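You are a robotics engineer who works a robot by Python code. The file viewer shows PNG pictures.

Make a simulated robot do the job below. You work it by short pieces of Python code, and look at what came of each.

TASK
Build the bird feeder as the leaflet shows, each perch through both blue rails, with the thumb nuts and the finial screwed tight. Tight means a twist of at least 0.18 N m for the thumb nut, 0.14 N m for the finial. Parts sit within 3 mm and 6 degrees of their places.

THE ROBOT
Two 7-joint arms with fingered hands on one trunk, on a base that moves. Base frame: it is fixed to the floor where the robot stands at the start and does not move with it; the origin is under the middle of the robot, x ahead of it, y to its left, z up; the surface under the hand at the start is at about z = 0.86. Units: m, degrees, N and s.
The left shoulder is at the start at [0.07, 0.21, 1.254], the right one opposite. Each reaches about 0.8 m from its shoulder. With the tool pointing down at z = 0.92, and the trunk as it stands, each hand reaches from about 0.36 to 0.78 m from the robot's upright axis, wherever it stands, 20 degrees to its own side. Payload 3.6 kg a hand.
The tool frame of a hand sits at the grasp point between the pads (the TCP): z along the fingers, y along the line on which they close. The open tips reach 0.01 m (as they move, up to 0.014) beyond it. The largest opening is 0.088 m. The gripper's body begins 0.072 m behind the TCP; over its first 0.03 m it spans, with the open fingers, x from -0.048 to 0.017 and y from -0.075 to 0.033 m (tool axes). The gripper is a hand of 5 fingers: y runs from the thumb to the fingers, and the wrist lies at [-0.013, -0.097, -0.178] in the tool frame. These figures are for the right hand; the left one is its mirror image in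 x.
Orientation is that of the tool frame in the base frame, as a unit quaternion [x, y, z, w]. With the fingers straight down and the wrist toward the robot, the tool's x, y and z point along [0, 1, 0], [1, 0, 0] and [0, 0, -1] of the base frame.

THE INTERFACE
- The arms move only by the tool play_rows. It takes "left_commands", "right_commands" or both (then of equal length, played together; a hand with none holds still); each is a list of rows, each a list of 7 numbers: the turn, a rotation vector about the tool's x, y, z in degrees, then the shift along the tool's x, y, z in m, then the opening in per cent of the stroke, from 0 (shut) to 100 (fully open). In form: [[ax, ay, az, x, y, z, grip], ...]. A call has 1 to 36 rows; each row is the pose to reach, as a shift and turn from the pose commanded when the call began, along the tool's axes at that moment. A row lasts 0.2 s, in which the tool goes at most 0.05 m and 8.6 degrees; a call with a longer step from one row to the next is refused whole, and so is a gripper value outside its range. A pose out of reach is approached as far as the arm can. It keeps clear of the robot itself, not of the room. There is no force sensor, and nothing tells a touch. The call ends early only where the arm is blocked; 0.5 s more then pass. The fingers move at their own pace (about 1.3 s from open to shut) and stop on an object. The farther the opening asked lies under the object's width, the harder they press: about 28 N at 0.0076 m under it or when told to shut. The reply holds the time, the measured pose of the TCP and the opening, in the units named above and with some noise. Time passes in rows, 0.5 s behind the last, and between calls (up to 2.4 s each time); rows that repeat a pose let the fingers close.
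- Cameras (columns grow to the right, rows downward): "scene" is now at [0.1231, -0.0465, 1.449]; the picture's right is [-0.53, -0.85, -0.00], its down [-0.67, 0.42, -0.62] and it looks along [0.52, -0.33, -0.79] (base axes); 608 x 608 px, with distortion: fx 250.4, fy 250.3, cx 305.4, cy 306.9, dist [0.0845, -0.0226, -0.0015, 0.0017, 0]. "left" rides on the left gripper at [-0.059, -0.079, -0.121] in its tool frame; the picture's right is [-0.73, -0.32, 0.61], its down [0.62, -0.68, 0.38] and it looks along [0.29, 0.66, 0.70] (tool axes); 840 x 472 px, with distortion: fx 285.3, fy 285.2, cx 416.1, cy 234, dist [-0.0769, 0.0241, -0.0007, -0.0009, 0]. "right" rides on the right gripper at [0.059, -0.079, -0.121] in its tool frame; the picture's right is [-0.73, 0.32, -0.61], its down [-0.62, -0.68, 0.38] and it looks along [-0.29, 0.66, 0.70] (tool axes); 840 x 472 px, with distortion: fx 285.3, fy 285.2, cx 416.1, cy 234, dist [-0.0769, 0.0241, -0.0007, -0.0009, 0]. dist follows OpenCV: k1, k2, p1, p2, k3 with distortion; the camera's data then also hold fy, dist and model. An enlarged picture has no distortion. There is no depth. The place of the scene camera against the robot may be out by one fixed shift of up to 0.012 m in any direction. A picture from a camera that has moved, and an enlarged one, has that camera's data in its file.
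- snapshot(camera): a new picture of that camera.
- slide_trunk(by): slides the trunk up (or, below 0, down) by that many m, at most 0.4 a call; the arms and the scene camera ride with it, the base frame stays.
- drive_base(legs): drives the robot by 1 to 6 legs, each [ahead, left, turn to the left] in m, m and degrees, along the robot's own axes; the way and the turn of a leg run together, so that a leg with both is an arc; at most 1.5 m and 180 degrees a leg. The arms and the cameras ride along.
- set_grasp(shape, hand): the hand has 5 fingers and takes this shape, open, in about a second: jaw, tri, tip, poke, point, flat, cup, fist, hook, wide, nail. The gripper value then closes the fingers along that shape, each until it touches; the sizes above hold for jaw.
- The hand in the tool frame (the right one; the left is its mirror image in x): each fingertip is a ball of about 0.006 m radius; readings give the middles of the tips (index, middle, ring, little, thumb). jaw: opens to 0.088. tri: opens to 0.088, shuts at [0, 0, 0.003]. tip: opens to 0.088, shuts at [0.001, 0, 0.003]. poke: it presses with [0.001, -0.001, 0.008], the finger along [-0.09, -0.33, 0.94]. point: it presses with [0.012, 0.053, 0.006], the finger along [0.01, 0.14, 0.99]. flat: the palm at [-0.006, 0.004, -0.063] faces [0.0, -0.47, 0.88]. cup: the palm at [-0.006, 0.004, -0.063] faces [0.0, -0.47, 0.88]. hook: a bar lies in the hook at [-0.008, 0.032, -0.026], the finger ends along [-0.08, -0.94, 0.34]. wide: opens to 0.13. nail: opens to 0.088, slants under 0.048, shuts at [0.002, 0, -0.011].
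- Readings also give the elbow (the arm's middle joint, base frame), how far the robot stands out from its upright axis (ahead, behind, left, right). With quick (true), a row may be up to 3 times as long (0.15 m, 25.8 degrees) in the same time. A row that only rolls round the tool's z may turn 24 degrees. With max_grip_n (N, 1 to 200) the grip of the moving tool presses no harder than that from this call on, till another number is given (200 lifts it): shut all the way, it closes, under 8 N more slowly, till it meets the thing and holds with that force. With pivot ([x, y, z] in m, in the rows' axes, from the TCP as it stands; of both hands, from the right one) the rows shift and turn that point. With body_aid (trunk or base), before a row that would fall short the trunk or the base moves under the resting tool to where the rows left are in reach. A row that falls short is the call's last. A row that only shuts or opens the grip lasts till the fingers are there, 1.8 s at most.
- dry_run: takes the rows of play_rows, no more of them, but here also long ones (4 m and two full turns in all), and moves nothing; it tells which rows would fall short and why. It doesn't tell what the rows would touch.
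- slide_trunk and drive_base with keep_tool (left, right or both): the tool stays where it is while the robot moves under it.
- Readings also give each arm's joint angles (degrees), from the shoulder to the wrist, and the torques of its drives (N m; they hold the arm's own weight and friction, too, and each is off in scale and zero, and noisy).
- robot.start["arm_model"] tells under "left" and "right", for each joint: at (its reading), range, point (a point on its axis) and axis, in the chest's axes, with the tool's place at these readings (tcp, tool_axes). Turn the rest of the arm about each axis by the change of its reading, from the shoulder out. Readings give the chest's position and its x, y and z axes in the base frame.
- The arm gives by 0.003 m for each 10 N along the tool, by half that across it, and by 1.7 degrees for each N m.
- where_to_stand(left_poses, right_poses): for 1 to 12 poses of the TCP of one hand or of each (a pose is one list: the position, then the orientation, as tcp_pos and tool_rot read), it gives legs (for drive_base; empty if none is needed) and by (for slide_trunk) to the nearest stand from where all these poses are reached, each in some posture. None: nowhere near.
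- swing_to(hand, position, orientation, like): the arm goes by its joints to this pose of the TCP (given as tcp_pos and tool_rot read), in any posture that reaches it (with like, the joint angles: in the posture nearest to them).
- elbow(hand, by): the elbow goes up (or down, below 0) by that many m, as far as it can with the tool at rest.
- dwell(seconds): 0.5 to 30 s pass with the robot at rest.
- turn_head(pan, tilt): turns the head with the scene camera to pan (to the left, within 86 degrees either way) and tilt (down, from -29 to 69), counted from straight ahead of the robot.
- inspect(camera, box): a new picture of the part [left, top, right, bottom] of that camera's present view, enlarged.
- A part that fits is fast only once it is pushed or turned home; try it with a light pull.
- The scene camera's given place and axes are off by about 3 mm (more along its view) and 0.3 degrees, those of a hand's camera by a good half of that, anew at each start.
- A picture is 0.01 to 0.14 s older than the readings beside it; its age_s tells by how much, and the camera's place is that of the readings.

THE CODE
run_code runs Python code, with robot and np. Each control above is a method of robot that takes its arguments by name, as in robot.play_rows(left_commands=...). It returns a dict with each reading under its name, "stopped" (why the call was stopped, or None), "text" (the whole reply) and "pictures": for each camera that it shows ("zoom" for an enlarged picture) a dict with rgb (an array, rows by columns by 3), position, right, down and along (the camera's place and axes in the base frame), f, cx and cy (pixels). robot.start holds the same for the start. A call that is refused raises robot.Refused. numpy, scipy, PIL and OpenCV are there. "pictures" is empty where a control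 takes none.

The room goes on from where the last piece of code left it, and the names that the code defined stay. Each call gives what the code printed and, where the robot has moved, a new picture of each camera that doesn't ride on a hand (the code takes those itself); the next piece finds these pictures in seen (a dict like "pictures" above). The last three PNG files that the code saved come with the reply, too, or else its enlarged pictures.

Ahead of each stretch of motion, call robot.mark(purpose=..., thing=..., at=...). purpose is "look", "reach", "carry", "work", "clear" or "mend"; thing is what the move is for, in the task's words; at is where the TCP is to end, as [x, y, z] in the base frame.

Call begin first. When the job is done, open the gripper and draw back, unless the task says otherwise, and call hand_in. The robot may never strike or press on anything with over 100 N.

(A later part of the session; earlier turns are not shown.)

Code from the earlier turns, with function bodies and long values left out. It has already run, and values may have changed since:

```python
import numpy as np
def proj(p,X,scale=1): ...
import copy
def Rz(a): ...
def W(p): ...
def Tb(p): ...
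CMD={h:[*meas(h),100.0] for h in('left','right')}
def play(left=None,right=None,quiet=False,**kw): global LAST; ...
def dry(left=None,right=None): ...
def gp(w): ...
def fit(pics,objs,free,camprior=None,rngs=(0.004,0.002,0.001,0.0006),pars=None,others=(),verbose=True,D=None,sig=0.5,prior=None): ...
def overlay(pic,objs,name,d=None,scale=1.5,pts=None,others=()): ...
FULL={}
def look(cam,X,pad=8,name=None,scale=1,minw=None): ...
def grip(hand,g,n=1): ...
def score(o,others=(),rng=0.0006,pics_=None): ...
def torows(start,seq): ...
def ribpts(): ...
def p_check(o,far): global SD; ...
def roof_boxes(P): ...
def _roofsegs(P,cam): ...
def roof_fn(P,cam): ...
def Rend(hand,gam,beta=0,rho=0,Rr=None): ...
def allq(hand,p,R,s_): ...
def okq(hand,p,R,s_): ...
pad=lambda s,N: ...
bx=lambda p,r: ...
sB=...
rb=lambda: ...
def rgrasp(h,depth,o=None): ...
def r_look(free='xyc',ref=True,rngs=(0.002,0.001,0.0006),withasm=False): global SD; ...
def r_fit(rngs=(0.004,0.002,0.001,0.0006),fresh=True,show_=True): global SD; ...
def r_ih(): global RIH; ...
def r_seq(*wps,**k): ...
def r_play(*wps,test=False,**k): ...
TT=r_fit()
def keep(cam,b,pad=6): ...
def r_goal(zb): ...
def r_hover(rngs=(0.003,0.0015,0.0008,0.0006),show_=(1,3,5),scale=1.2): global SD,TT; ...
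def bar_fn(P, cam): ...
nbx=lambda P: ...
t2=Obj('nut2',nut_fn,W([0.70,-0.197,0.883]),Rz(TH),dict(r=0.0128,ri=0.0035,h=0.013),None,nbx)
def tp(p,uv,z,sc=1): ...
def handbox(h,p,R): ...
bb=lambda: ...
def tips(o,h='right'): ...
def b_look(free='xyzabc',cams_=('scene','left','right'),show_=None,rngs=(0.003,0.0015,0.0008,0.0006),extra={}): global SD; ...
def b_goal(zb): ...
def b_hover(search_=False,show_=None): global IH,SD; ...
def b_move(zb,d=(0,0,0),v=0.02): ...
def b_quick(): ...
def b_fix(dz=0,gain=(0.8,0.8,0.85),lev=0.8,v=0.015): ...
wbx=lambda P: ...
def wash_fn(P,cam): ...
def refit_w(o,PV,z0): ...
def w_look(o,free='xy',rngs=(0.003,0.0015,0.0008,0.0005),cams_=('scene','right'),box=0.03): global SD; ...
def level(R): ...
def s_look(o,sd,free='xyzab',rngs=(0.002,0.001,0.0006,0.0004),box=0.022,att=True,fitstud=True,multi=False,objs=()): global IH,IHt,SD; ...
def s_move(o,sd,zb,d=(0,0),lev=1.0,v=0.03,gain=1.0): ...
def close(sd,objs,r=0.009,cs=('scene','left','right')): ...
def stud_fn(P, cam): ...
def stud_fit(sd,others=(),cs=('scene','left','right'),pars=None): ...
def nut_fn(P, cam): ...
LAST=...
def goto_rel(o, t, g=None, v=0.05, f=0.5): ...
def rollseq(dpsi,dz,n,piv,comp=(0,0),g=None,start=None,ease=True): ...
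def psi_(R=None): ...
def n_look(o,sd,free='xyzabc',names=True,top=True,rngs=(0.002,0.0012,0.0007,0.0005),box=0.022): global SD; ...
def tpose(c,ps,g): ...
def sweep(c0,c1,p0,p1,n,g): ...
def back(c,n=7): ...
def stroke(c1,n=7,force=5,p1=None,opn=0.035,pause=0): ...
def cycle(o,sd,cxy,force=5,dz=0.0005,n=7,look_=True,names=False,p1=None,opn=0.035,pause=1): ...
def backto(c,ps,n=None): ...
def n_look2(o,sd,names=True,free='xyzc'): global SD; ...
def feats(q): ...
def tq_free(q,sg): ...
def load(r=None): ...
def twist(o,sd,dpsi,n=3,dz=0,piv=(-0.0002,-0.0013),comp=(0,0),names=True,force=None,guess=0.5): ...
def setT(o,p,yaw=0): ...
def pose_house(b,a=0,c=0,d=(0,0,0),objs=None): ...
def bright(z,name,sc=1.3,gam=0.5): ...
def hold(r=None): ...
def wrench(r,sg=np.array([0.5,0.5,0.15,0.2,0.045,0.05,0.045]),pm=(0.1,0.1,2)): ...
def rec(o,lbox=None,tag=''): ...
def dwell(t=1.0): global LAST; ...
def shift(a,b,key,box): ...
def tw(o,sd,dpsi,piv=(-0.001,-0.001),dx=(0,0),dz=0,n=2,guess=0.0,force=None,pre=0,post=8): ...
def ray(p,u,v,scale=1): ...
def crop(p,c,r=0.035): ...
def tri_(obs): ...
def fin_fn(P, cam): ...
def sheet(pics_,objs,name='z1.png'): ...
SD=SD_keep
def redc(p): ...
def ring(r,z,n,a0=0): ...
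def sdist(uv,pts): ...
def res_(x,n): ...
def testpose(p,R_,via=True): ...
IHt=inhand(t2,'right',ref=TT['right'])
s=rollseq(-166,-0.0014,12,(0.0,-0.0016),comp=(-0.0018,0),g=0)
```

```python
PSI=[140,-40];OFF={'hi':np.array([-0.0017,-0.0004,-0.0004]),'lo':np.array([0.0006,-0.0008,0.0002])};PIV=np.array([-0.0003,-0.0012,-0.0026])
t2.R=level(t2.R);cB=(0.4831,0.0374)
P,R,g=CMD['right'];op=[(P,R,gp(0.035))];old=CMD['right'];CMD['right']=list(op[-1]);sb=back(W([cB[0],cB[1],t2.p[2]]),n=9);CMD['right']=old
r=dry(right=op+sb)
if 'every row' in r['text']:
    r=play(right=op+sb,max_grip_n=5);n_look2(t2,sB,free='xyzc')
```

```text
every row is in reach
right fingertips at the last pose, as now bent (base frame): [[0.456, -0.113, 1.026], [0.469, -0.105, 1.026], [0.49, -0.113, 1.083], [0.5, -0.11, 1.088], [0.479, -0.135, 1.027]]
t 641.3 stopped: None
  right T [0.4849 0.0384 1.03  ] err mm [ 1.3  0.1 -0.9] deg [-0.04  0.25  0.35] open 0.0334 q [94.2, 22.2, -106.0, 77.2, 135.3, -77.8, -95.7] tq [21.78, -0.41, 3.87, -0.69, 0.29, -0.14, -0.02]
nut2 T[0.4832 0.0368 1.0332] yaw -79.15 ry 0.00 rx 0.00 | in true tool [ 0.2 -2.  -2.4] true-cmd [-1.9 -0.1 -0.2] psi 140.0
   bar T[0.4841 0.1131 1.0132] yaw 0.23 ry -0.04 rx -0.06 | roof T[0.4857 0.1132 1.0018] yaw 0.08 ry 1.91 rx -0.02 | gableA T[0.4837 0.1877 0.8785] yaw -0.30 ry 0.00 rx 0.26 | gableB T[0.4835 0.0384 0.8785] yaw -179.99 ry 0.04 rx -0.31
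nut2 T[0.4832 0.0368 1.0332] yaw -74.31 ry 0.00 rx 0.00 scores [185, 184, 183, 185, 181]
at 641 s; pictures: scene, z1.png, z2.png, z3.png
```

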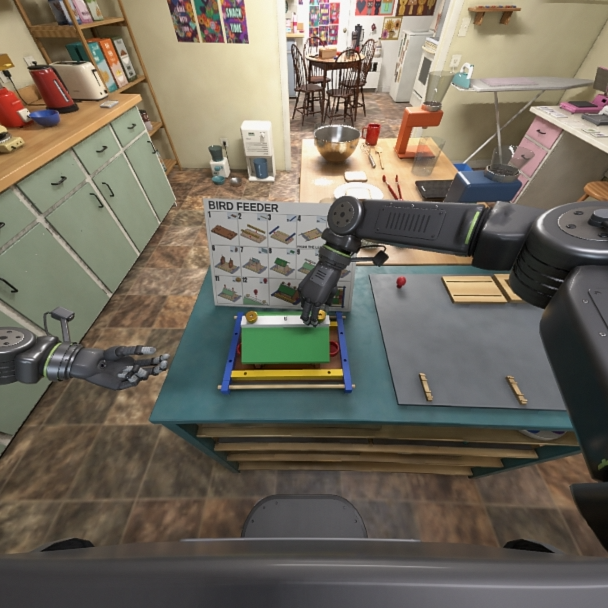

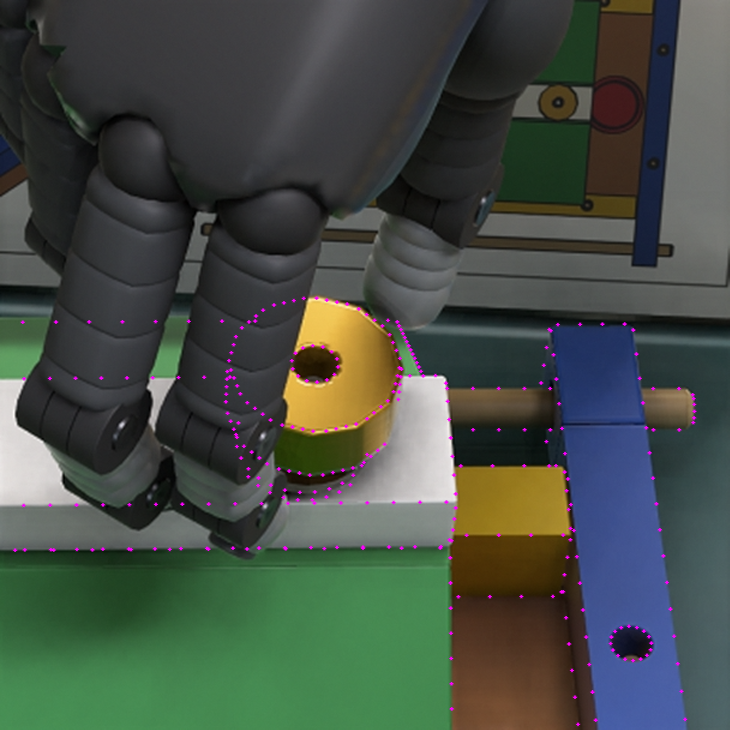

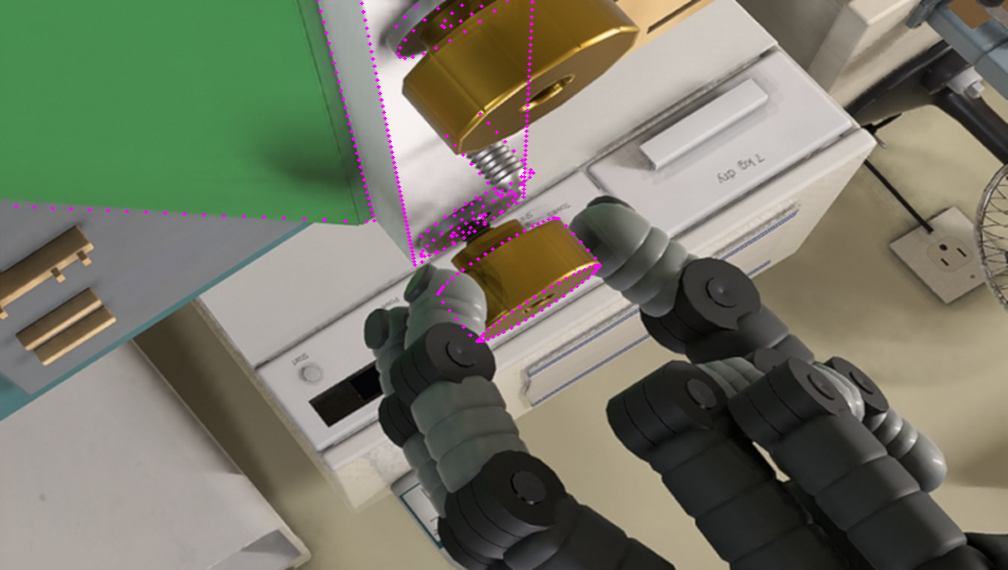

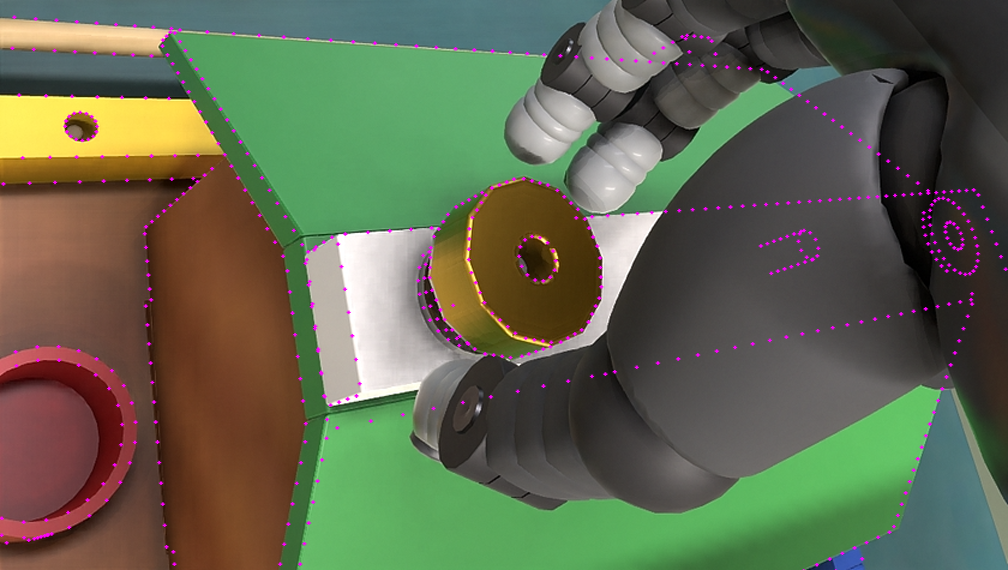

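```python
OFF['hi']=np.array([-0.0019,-0.0001,-0.0002]);cB=(0.4832,0.0372)
def cyc(o,sd,cxy,k=1,dz=0.0005,first_back=True,n=9,force=5,opn=0.035,last_open=True,names=False,p1=None,free='xyzabc'):
    seq=[];old=CMD['right'];z=o.p[2]
    for i in range(k):
        c=W([cxy[0],cxy[1],z])
        if first_back or i: sb=back(c,n=n);seq+=sb;CMD['right']=list(sb[-1])
        s=stroke(c-[0,0,dz],n=n,opn=opn if(last_open or i<k-1) else 0,pause=1,p1=p1 if i==k-1 else None);seq+=s;CMD['right']=list(s[-1]);z-=dz
    CMD['right']=old;r=play(right=seq,max_grip_n=force,quiet=True);o.p[2]=z
    print('t',r['time'],'stopped',r['stopped'],'open',LAST['right_opening'])
    n_look(o,sd,names=names,free=free)
cyc(t2,sB,cB,k=1,first_back=False,free='xyzc');cyc(t2,sB,cB,k=1,names=True,free='xyzc')
```

```text
t 646.5 stopped None open 0.0338
nut2 T[0.4832 0.0391 1.0329] yaw -65.58 ry 0.00 rx 0.00 | in true tool [ 1.5 -2.3 -3.1] true-cmd [ 0.3 -1.  -0.1] psi -40.0
   bar T[0.4835 0.1133 1.0133] yaw -0.02 ry 0.25 rx -0.14 | roof T[0.4853 0.1137 1.0018] yaw -0.11 ry 1.67 rx -0.16 | gableA T[0.4837 0.1878 0.8785] yaw -0.30 ry -0.11 rx 0.07 | gableB T[0.4836 0.0385 0.8785] yaw -179.99 ry -0.13 rx -0.04
t 654.1 stopped None open 0.033
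nut2 T[0.4827 0.0376 1.0323] yaw -62.36 ry 0.00 rx 0.00 | in true tool [ 0.8 -1.4 -2.8] true-cmd [-0.5 -1.4 -0.1] psi -40.0
   bar T[0.4838 0.1131 1.0133] yaw 0.25 ry 0.20 rx -0.14 | roof T[0.4855 0.1136 1.0018] yaw 0.19 ry 1.53 rx -0.16 | gableA T[0.4837 0.1877 0.8785] yaw -0.30 ry -0.23 rx 0.12 | gableB T[0.4836 0.0386 0.8785] yaw -179.99 ry -0.04 rx -0.04
at 654 s; pictures: scene, z1.png, z2.png, z3.png
```

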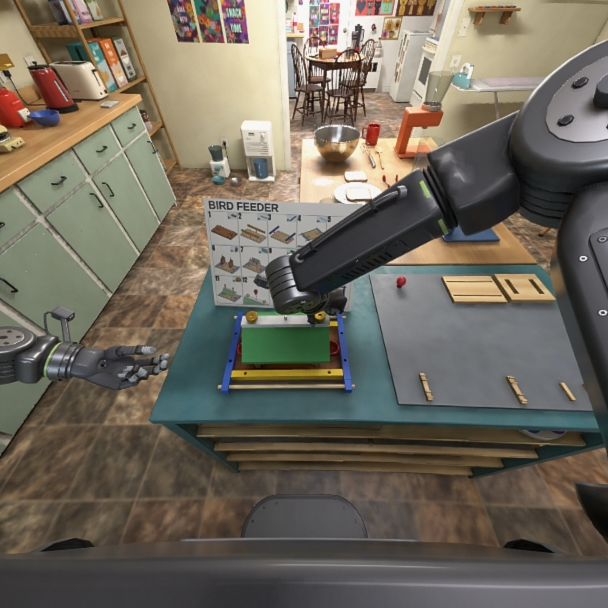

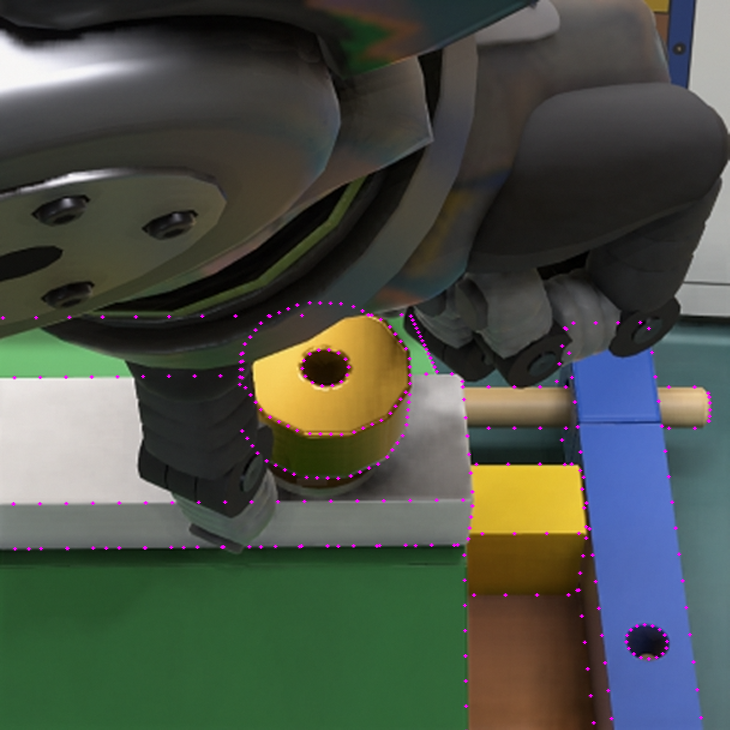

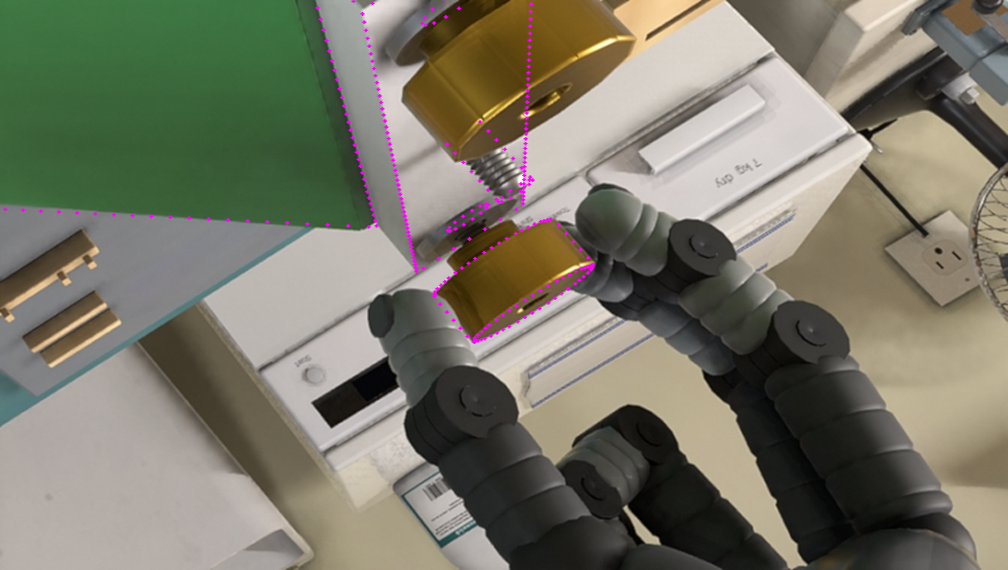

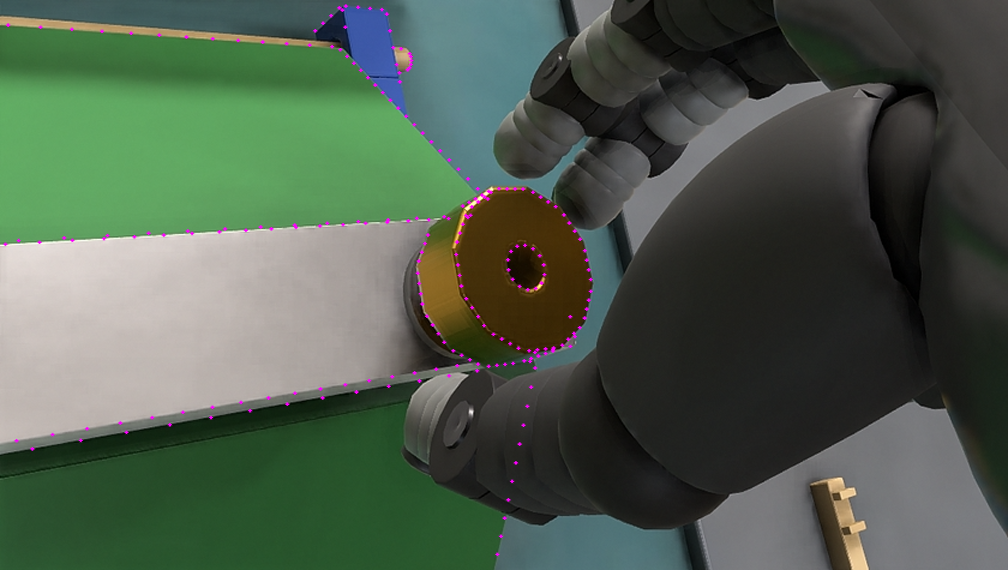

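```python
OFF['lo']=np.array([0.0002,-0.0011,0.0]);cB=(0.4832,0.0375)
cyc(t2,sB,cB,k=2,dz=0.00048,free='xyzc')
if abs(t2.p[2]-1.03135)<0.0005 and np.linalg.norm((Tb(t2.p)[:2]-cB))<0.0025: cyc(t2,sB,cB,k=2,dz=0.00048,names=True,free='xyzc')
```

```text
t 669.1 stopped None open 0.0352
nut2 T[0.4835 0.0365 1.0313] yaw -68.84 ry 0.00 rx 0.00 | in true tool [-0.9 -0.5 -3.3] true-cmd [ 0.4 -1.2 -0.8] psi -40.0
   bar T[0.4833 0.113  1.0133] yaw 0.40 ry 0.16 rx -0.05 | roof T[0.485  0.1134 1.0018] yaw 0.31 ry 1.68 rx -0.11 | gableA T[0.4835 0.1876 0.8785] yaw -0.30 ry -0.44 rx 0.18 | gableB T[0.4837 0.0385 0.8785] yaw -179.99 ry -0.32 rx -0.10
t 684.7 stopped None open 0.0333
nut2 T[0.4832 0.0373 1.0304] yaw -63.61 ry 0.00 rx 0.00 | in true tool [-0.2 -1.4 -2.5] true-cmd [ 0.3 -1.5  0.1] psi -40.0
   bar T[0.4836 0.1128 1.0133] yaw 0.61 ry 0.11 rx -0.10 | roof T[0.4854 0.1133 1.0018] yaw 0.53 ry 1.60 rx -0.11 | gableA T[0.4834 0.1875 0.8785] yaw -0.30 ry -0.39 rx 0.36 | gableB T[0.4837 0.0386 0.8785] yaw -179.99 ry -0.46 rx 0.14
at 685 s; pictures: scene, z1.png, z2.png, z3.png
```

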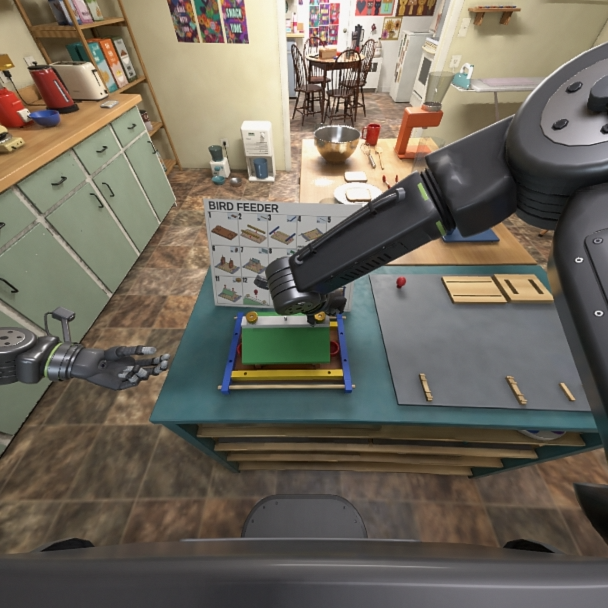

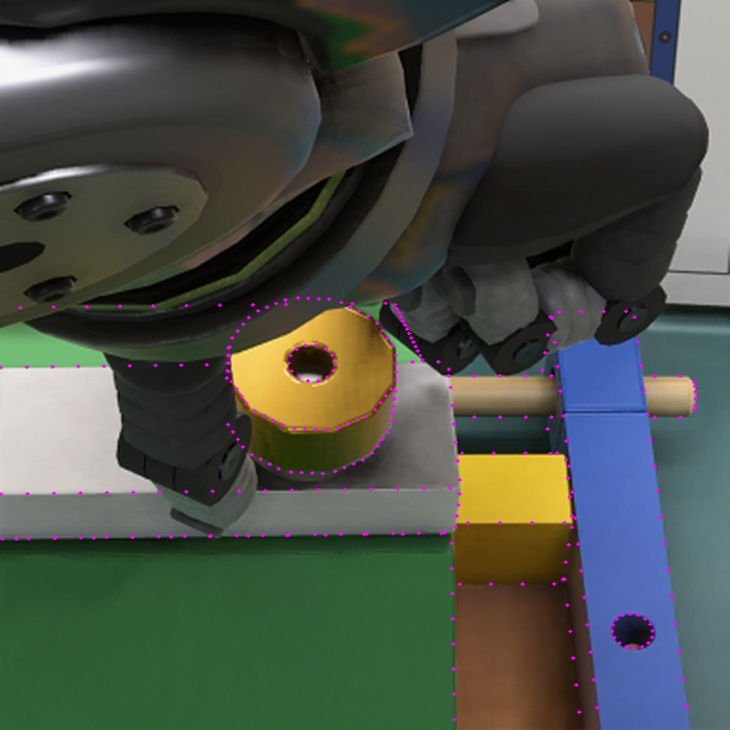

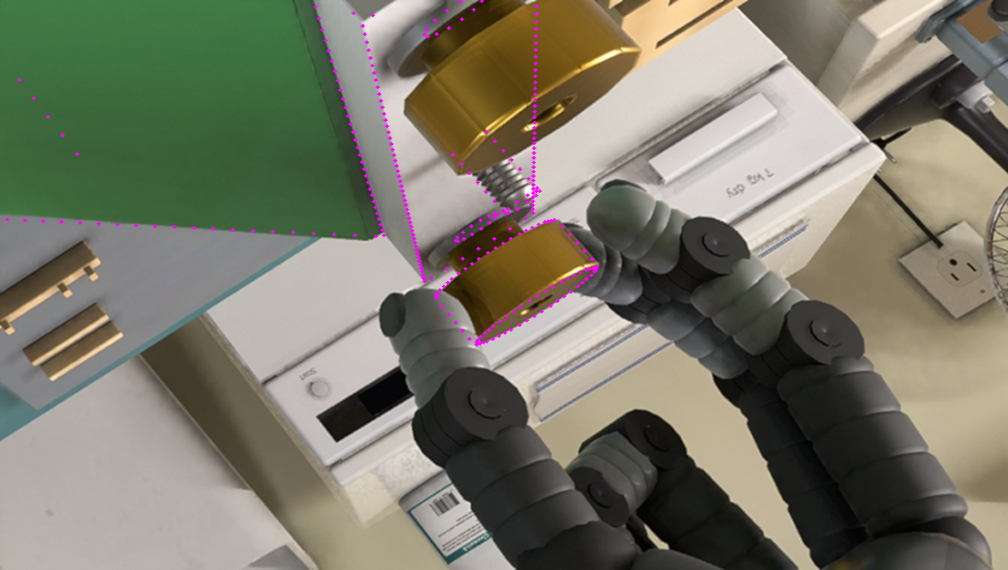

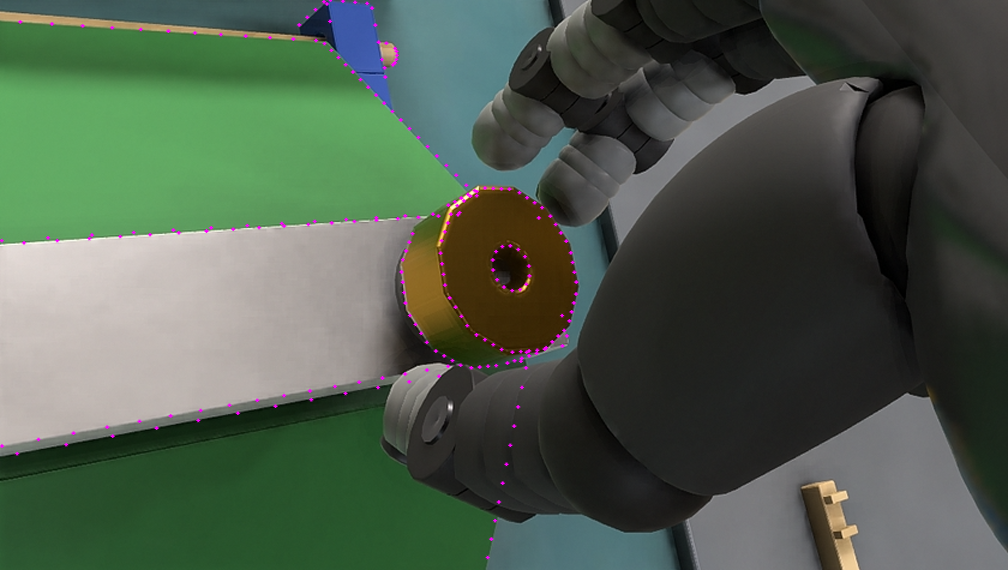

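```python
cyc(t2,sB,cB,k=1,dz=0.00048,last_open=False,free='xyzc',names=True);hold();print(wrench(LAST)[0].round(2))
```

```text
t 691.3 stopped None open 0.0199
nut2 T[0.4822 0.0374 1.03  ] yaw -60.47 ry 0.00 rx 0.00 | in true tool [-1.2 -2.  -3. ] true-cmd [ 0.4 -1.  -0.3] psi -40.0
   bar T[0.4833 0.1132 1.0133] yaw 0.42 ry 0.19 rx -0.15 | roof T[0.4851 0.1134 1.0018] yaw 0.33 ry 1.60 rx -0.20 | gableA T[0.4833 0.1875 0.8785] yaw -0.30 ry -0.26 rx 0.30 | gableB T[0.4836 0.0386 0.8785] yaw -179.99 ry -0.19 rx 0.08
tips [[8.3, 12.9], [-8.6, 15.2], [2.0, -17.2]] centre [-2.1 -0.6] R 17.1 open 0.0199
[-1.2  -0.02 -0.14  0.01 -0.02  0.07]
at 691 s; pictures: scene, z1.png, z2.png, z3.png
```

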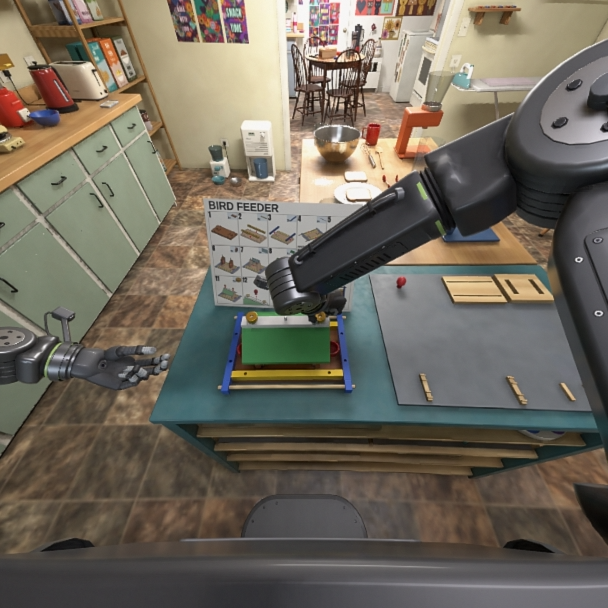

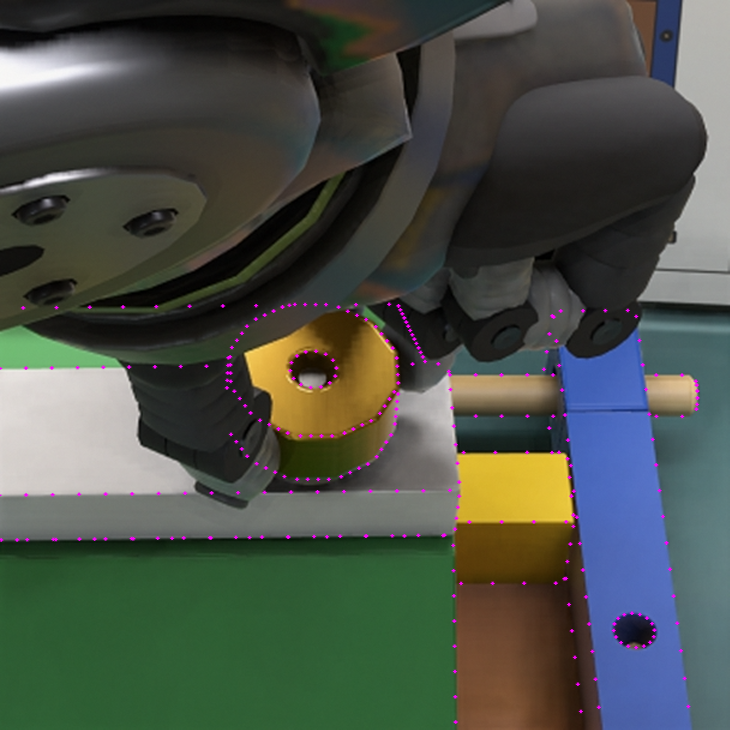

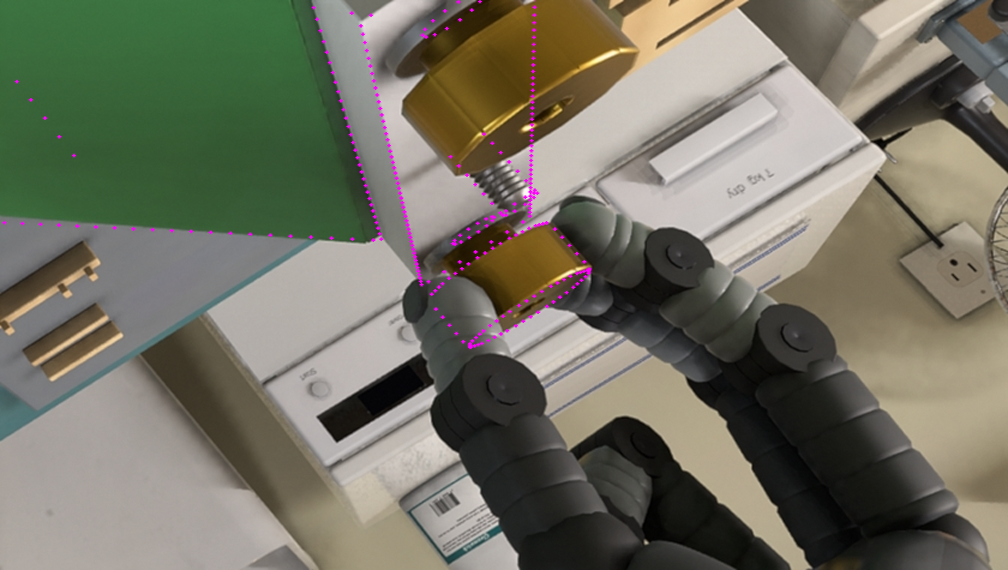

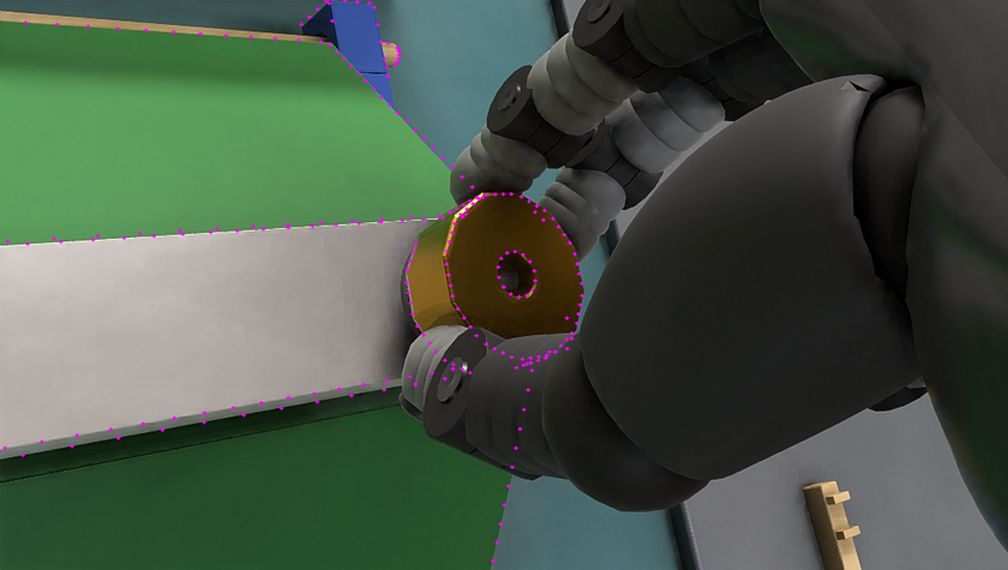

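```python
y0=np.degrees(np.arctan2(*Tb(t2.R[:,0])[[1,0]]))
P,R,g=CMD['right'];op=[(P,R,gp(0.035))];old=CMD['right'];CMD['right']=list(op[-1]);c=W([0.4831,0.0375,1.0300]);sb=back(c,n=9);CMD['right']=list(sb[-1]);s=stroke(c-[0,0,0.0003],n=6,p1=40,opn=0);CMD['right']=old
r=play(right=op+sb+s+[s[-1]]*4,max_grip_n=6)
t2.R=Rz(-96)@t2.R;n_look2(t2,sB,free='xyzc');hold();print(y0,wrench(LAST)[0].round(2));load()
```

```text
t 698.1 stopped: None
  right T [0.4844 0.038  1.0268] err mm [-0.1 -1.1 -0.4] deg [0.   0.   0.27] open 0.0172 q [115.8, 29.5, -130.4, 118.3, 56.8, -33.1, 68.9] tq [16.79, -0.79, 4.25, -0.77, -0.02, 0.34, 0.09]
nut2 T[0.4816 0.0385 1.03  ] yaw -149.78 ry 0.00 rx 0.00 | in true tool [ 1.3 -2.2 -3. ] true-cmd [-0.5 -0.3 -0.2] psi 40.0
   bar T[0.4828 0.1142 1.0135] yaw 0.44 ry 0.04 rx -0.18 | roof T[0.4846 0.1143 1.0021] yaw 0.39 ry 1.10 rx -0.17 | gableA T[0.4832 0.1879 0.8785] yaw -0.30 ry -0.34 rx -0.22 | gableB T[0.4835 0.0386 0.8785] yaw -179.99 ry 0.18 rx 0.20
nut2 T[0.4816 0.0386 1.03  ] yaw -144.96 ry 0.00 rx 0.00 scores [175, 172, 172, 176, 166]
tips [[8.0, 14.3], [-6.7, 12.5], [-0.6, -17.7]] centre [ 2.5 -1.4] R 16.6 open 0.0172
-60.47040259846147 [ 1.49 -0.04 -0.58  0.04 -0.02  0.07]
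dtau [-0.57 -0.46  0.55  0.38  0.15  0.22  0.07] F [-1.1  0.9  0.8] M [-0.033  0.018 -0.061] sdMz 0.072
at 698 s; pictures: scene, z1.png, z2.png, z3.png
```

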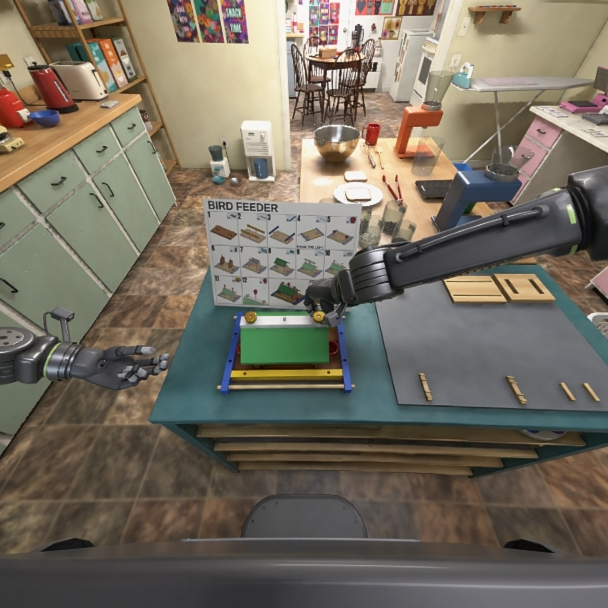

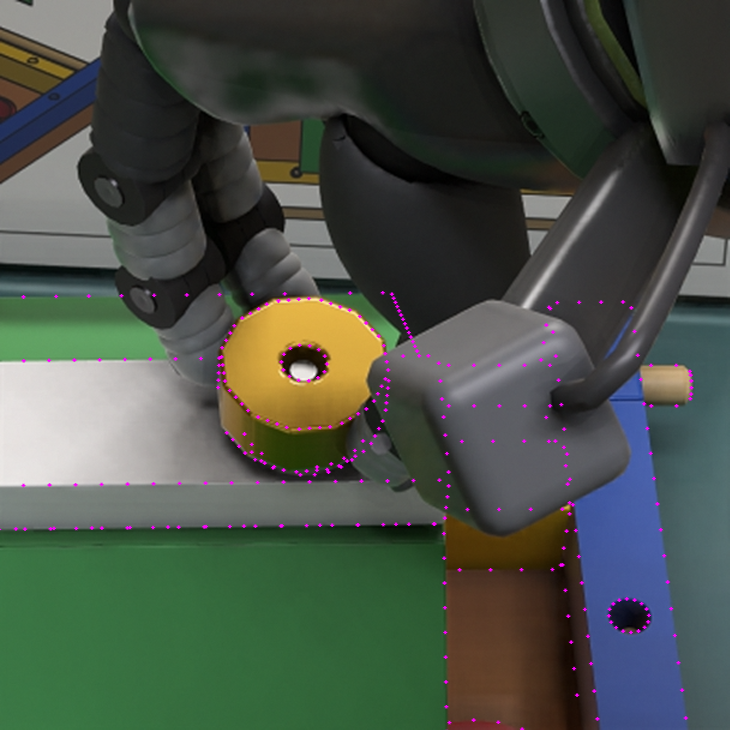

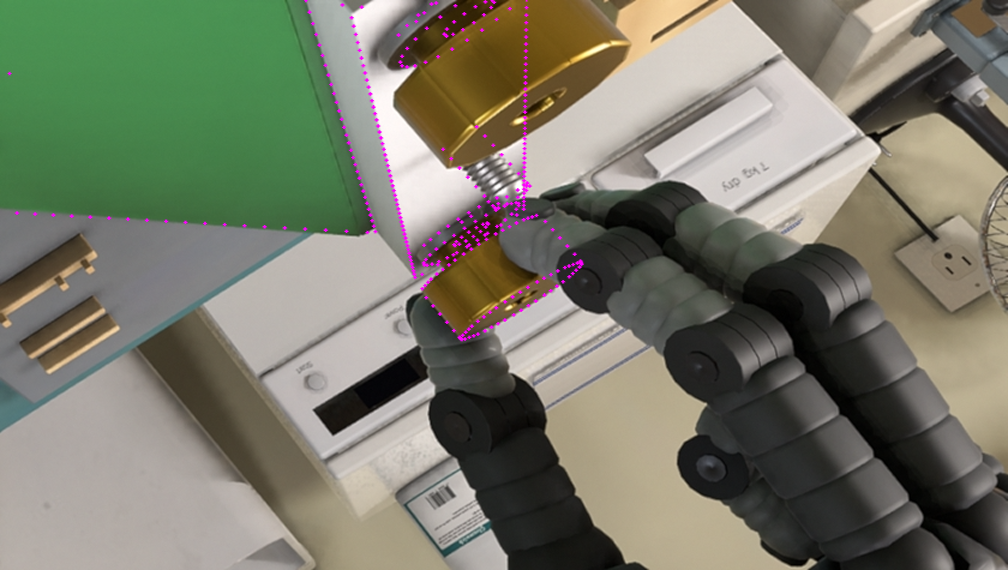

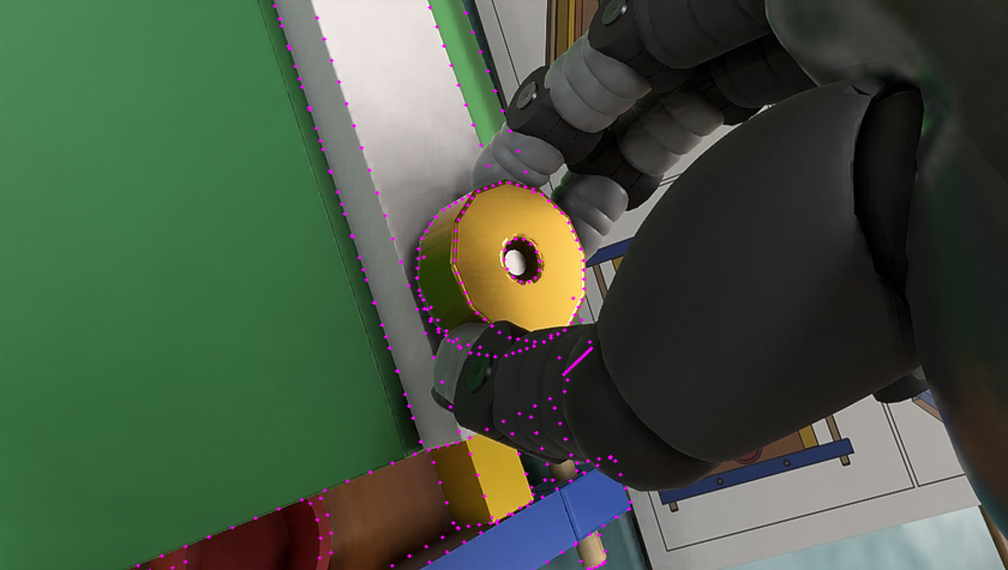

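```python
r=play(right=grip('right',gp(0.030)),max_grip_n=15);t2.p=W([0.4828,0.0378,1.0298]);n_look2(t2,sB,free='xyzc');P,R=TT['right'];print(R.T@(t2.p-P)*1000)
```

```text
t 699.8 stopped: None
  right T [0.4845 0.0388 1.0269] err mm [-0.1 -0.4 -0.3] deg [0.   0.   0.11] open 0.0287 q [115.6, 29.5, -130.3, 118.3, 56.8, -33.2, 69.0] tq [17.61, -0.65, 3.57, -1.11, -0.18, 0.13, 0.01]
nut2 T[0.4827 0.0377 1.0296] yaw -147.13 ry 0.00 rx 0.00 | in true tool [-0.8 -2.1 -2.7] true-cmd [-0.7  0.5 -0.3] psi 40.0
   bar T[0.4833 0.1137 1.0136] yaw 0.43 ry 0.30 rx -0.35 | roof T[0.4853 0.1136 1.0019] yaw 0.57 ry 1.28 rx -0.08 | gableA T[0.4832 0.1878 0.8785] yaw -0.30 ry -0.22 rx -0.13 | gableB T[0.4834 0.0385 0.8785] yaw -179.99 ry 0.26 rx 0.17
nut2 T[0.4828 0.0378 1.0296] yaw -152.34 ry 0.00 rx 0.00 scores [197, 193, 191, 194, 197]
[-0.7699 -2.0677 -2.6826]
at 700 s; pictures: scene, z1.png, z2.png, z3.png
```

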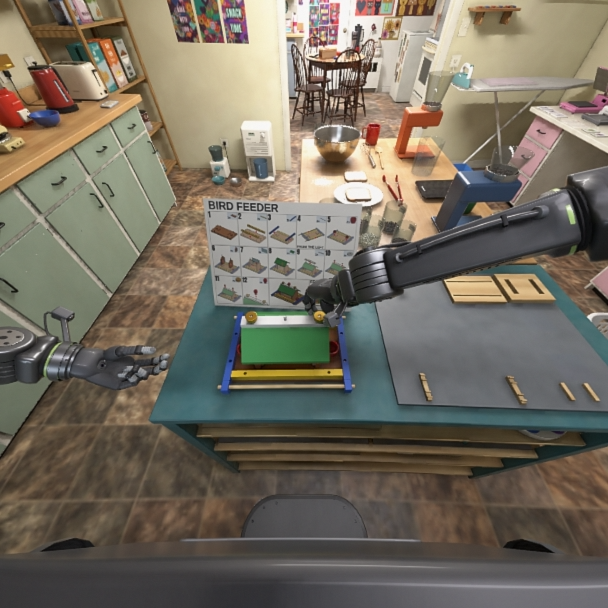

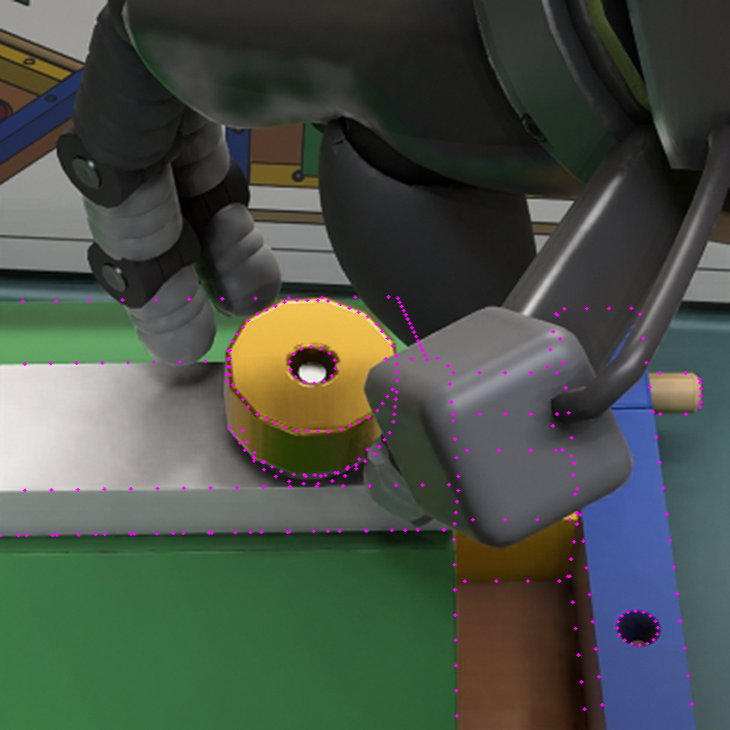

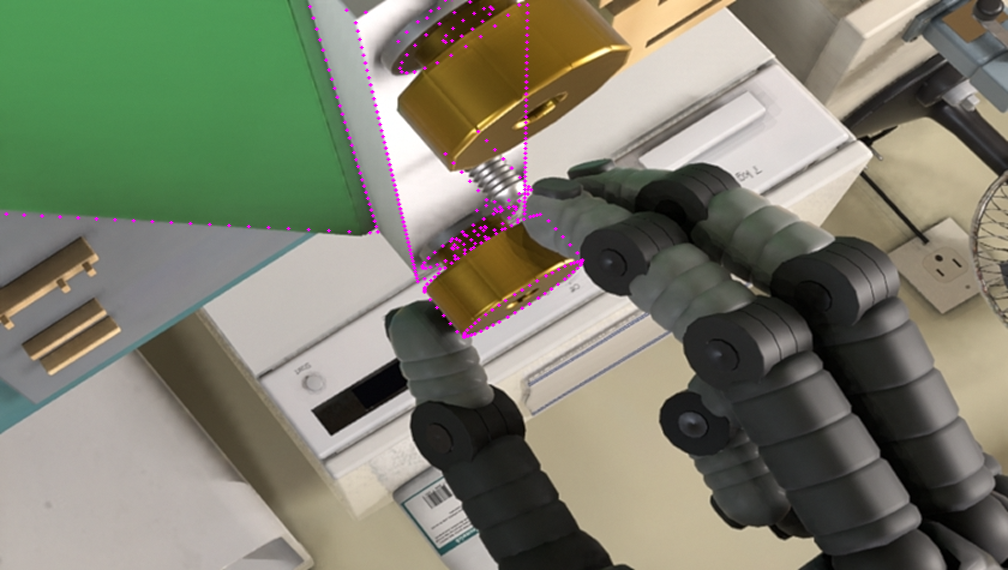

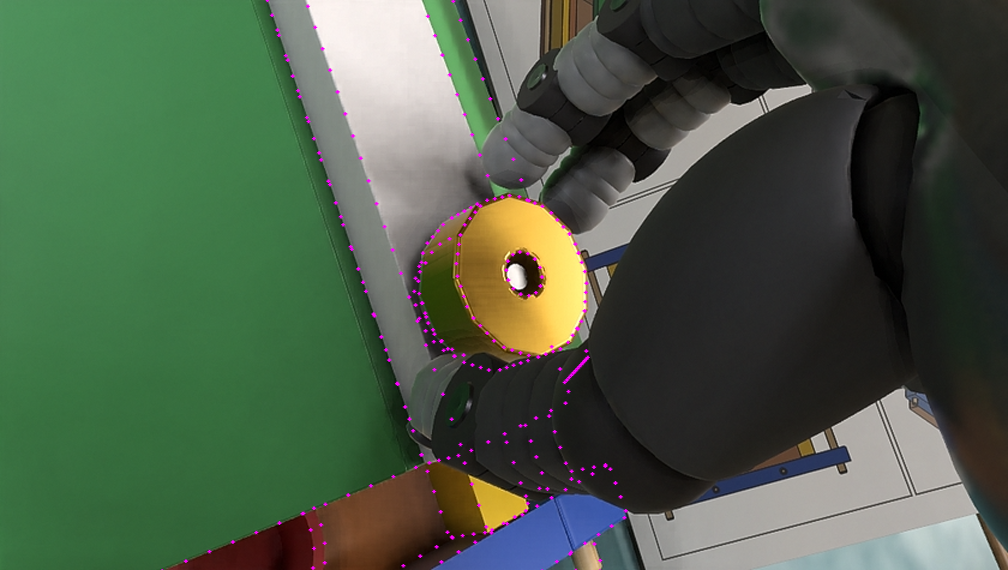

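```python
def nyaw(o,name=None,rr=0.0155):
    global SD
    z=look('right',bx(o.p-[0,0,0.002],rr*0.75),pad=2);out=[];SD_=SD
    for dy in(-12,-6,0,6,12):
        q=copy.copy(o);q.R=Rz(dy)@o.R
        try: fit([(z,'right')],[q],{q:'xyzc'},D=SD,rngs=(0.0008,0.0005,0.0003,0.0002),verbose=False,prior={q:[.001,.001,.0005,9,9,90]})
        except Exception as e: continue
        out.append((score(q,(),0.00015,[(z,'right')]),q))
    SD=SD_;yw=lambda q:np.degrees(np.arctan2(*Tb(q.R[:,0])[[1,0]]))
    out.sort(key=lambda t:-t[0]);print('yaw',[(round(yw(q),1),round(s_,1)) for s_,q in out]);o.R=out[0][1].R
    if name: overlay(z,[out[0][1]],name,SD['right'],scale=1.1)
    return yw(out[0][1])
nyaw(t2,'z2.png')
P,R,g=CMD['right'];P1=P+R@[0.0001,-0.001,0]
robot.mark(purpose="work",thing="second thumb nut (tighten)",at=P1.tolist())
r=play(right=[(P1,R,g),(P1,R,0)],max_grip_n=15);n_look(t2,sB,free='xyzc',names=False);nyaw(t2,'z3.png')
uv=proj(FULL['left'],t2.p-[0,0,0.005])[0];LBOX=[int(uv[0]-50),int(uv[1]-28),int(uv[0]+50),int(uv[1]+28)]
HIST=[];rec(t2)
```

```text
yaw [(np.float64(-145.9), np.float64(53.8)), (np.float64(-145.9), np.float64(53.8)), (np.float64(-146.1), np.float64(52.9)), (np.float64(-150.7), np.float64(39.4)), (np.float64(-168.3), np.float64(36.8))]
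t 701.5 stopped: None
  right T [0.4846 0.0382 1.0257] err mm [ 0.9 -0.4 -1.5] deg [0.   0.   0.11] open 0.0176 q [114.1, 30.5, -128.8, 118.4, 56.6, -34.5, 67.8] tq [18.76, -1.48, 4.21, -0.8, -0.17, 0.32, 0.07]
nut2 T[0.4825 0.0377 1.0298] yaw -146.63 ry 0.00 rx 0.00 | in true tool [-0.4 -1.6 -3.5] true-cmd [-0.2  0.5 -0.9] psi 40.0
   bar T[0.4834 0.1138 1.0134] yaw 0.42 ry 0.24 rx -0.40 | roof T[0.4853 0.1137 1.0019] yaw 0.49 ry 1.23 rx -0.20 | gableA T[0.4831 0.1876 0.8785] yaw -0.30 ry -0.14 rx -0.11 | gableB T[0.4834 0.0384 0.8785] yaw -179.99 ry 0.29 rx 0.21
yaw [(np.float64(-146.7), np.float64(42.0)), (np.float64(-146.2), np.float64(41.8)), (np.float64(-146.3), np.float64(41.7)), (np.float64(-149.7), np.float64(35.0)), (np.float64(-143.6), np.float64(32.2))]
dt [ 1.39 -1.1   0.43  0.24 -0.    0.19  0.05] F [ 1.   0.  -1.2] M [-0.001 -0.034  0.03 ] sd 0.035
tips [[7.3, 14.4], [-7.3, 14.6], [0.4, -15.7]] centre [-0.2  0.3] R 16.0 open 0.0176
at 701 s; pictures: scene, z2.png, z3.png, z1.png
```

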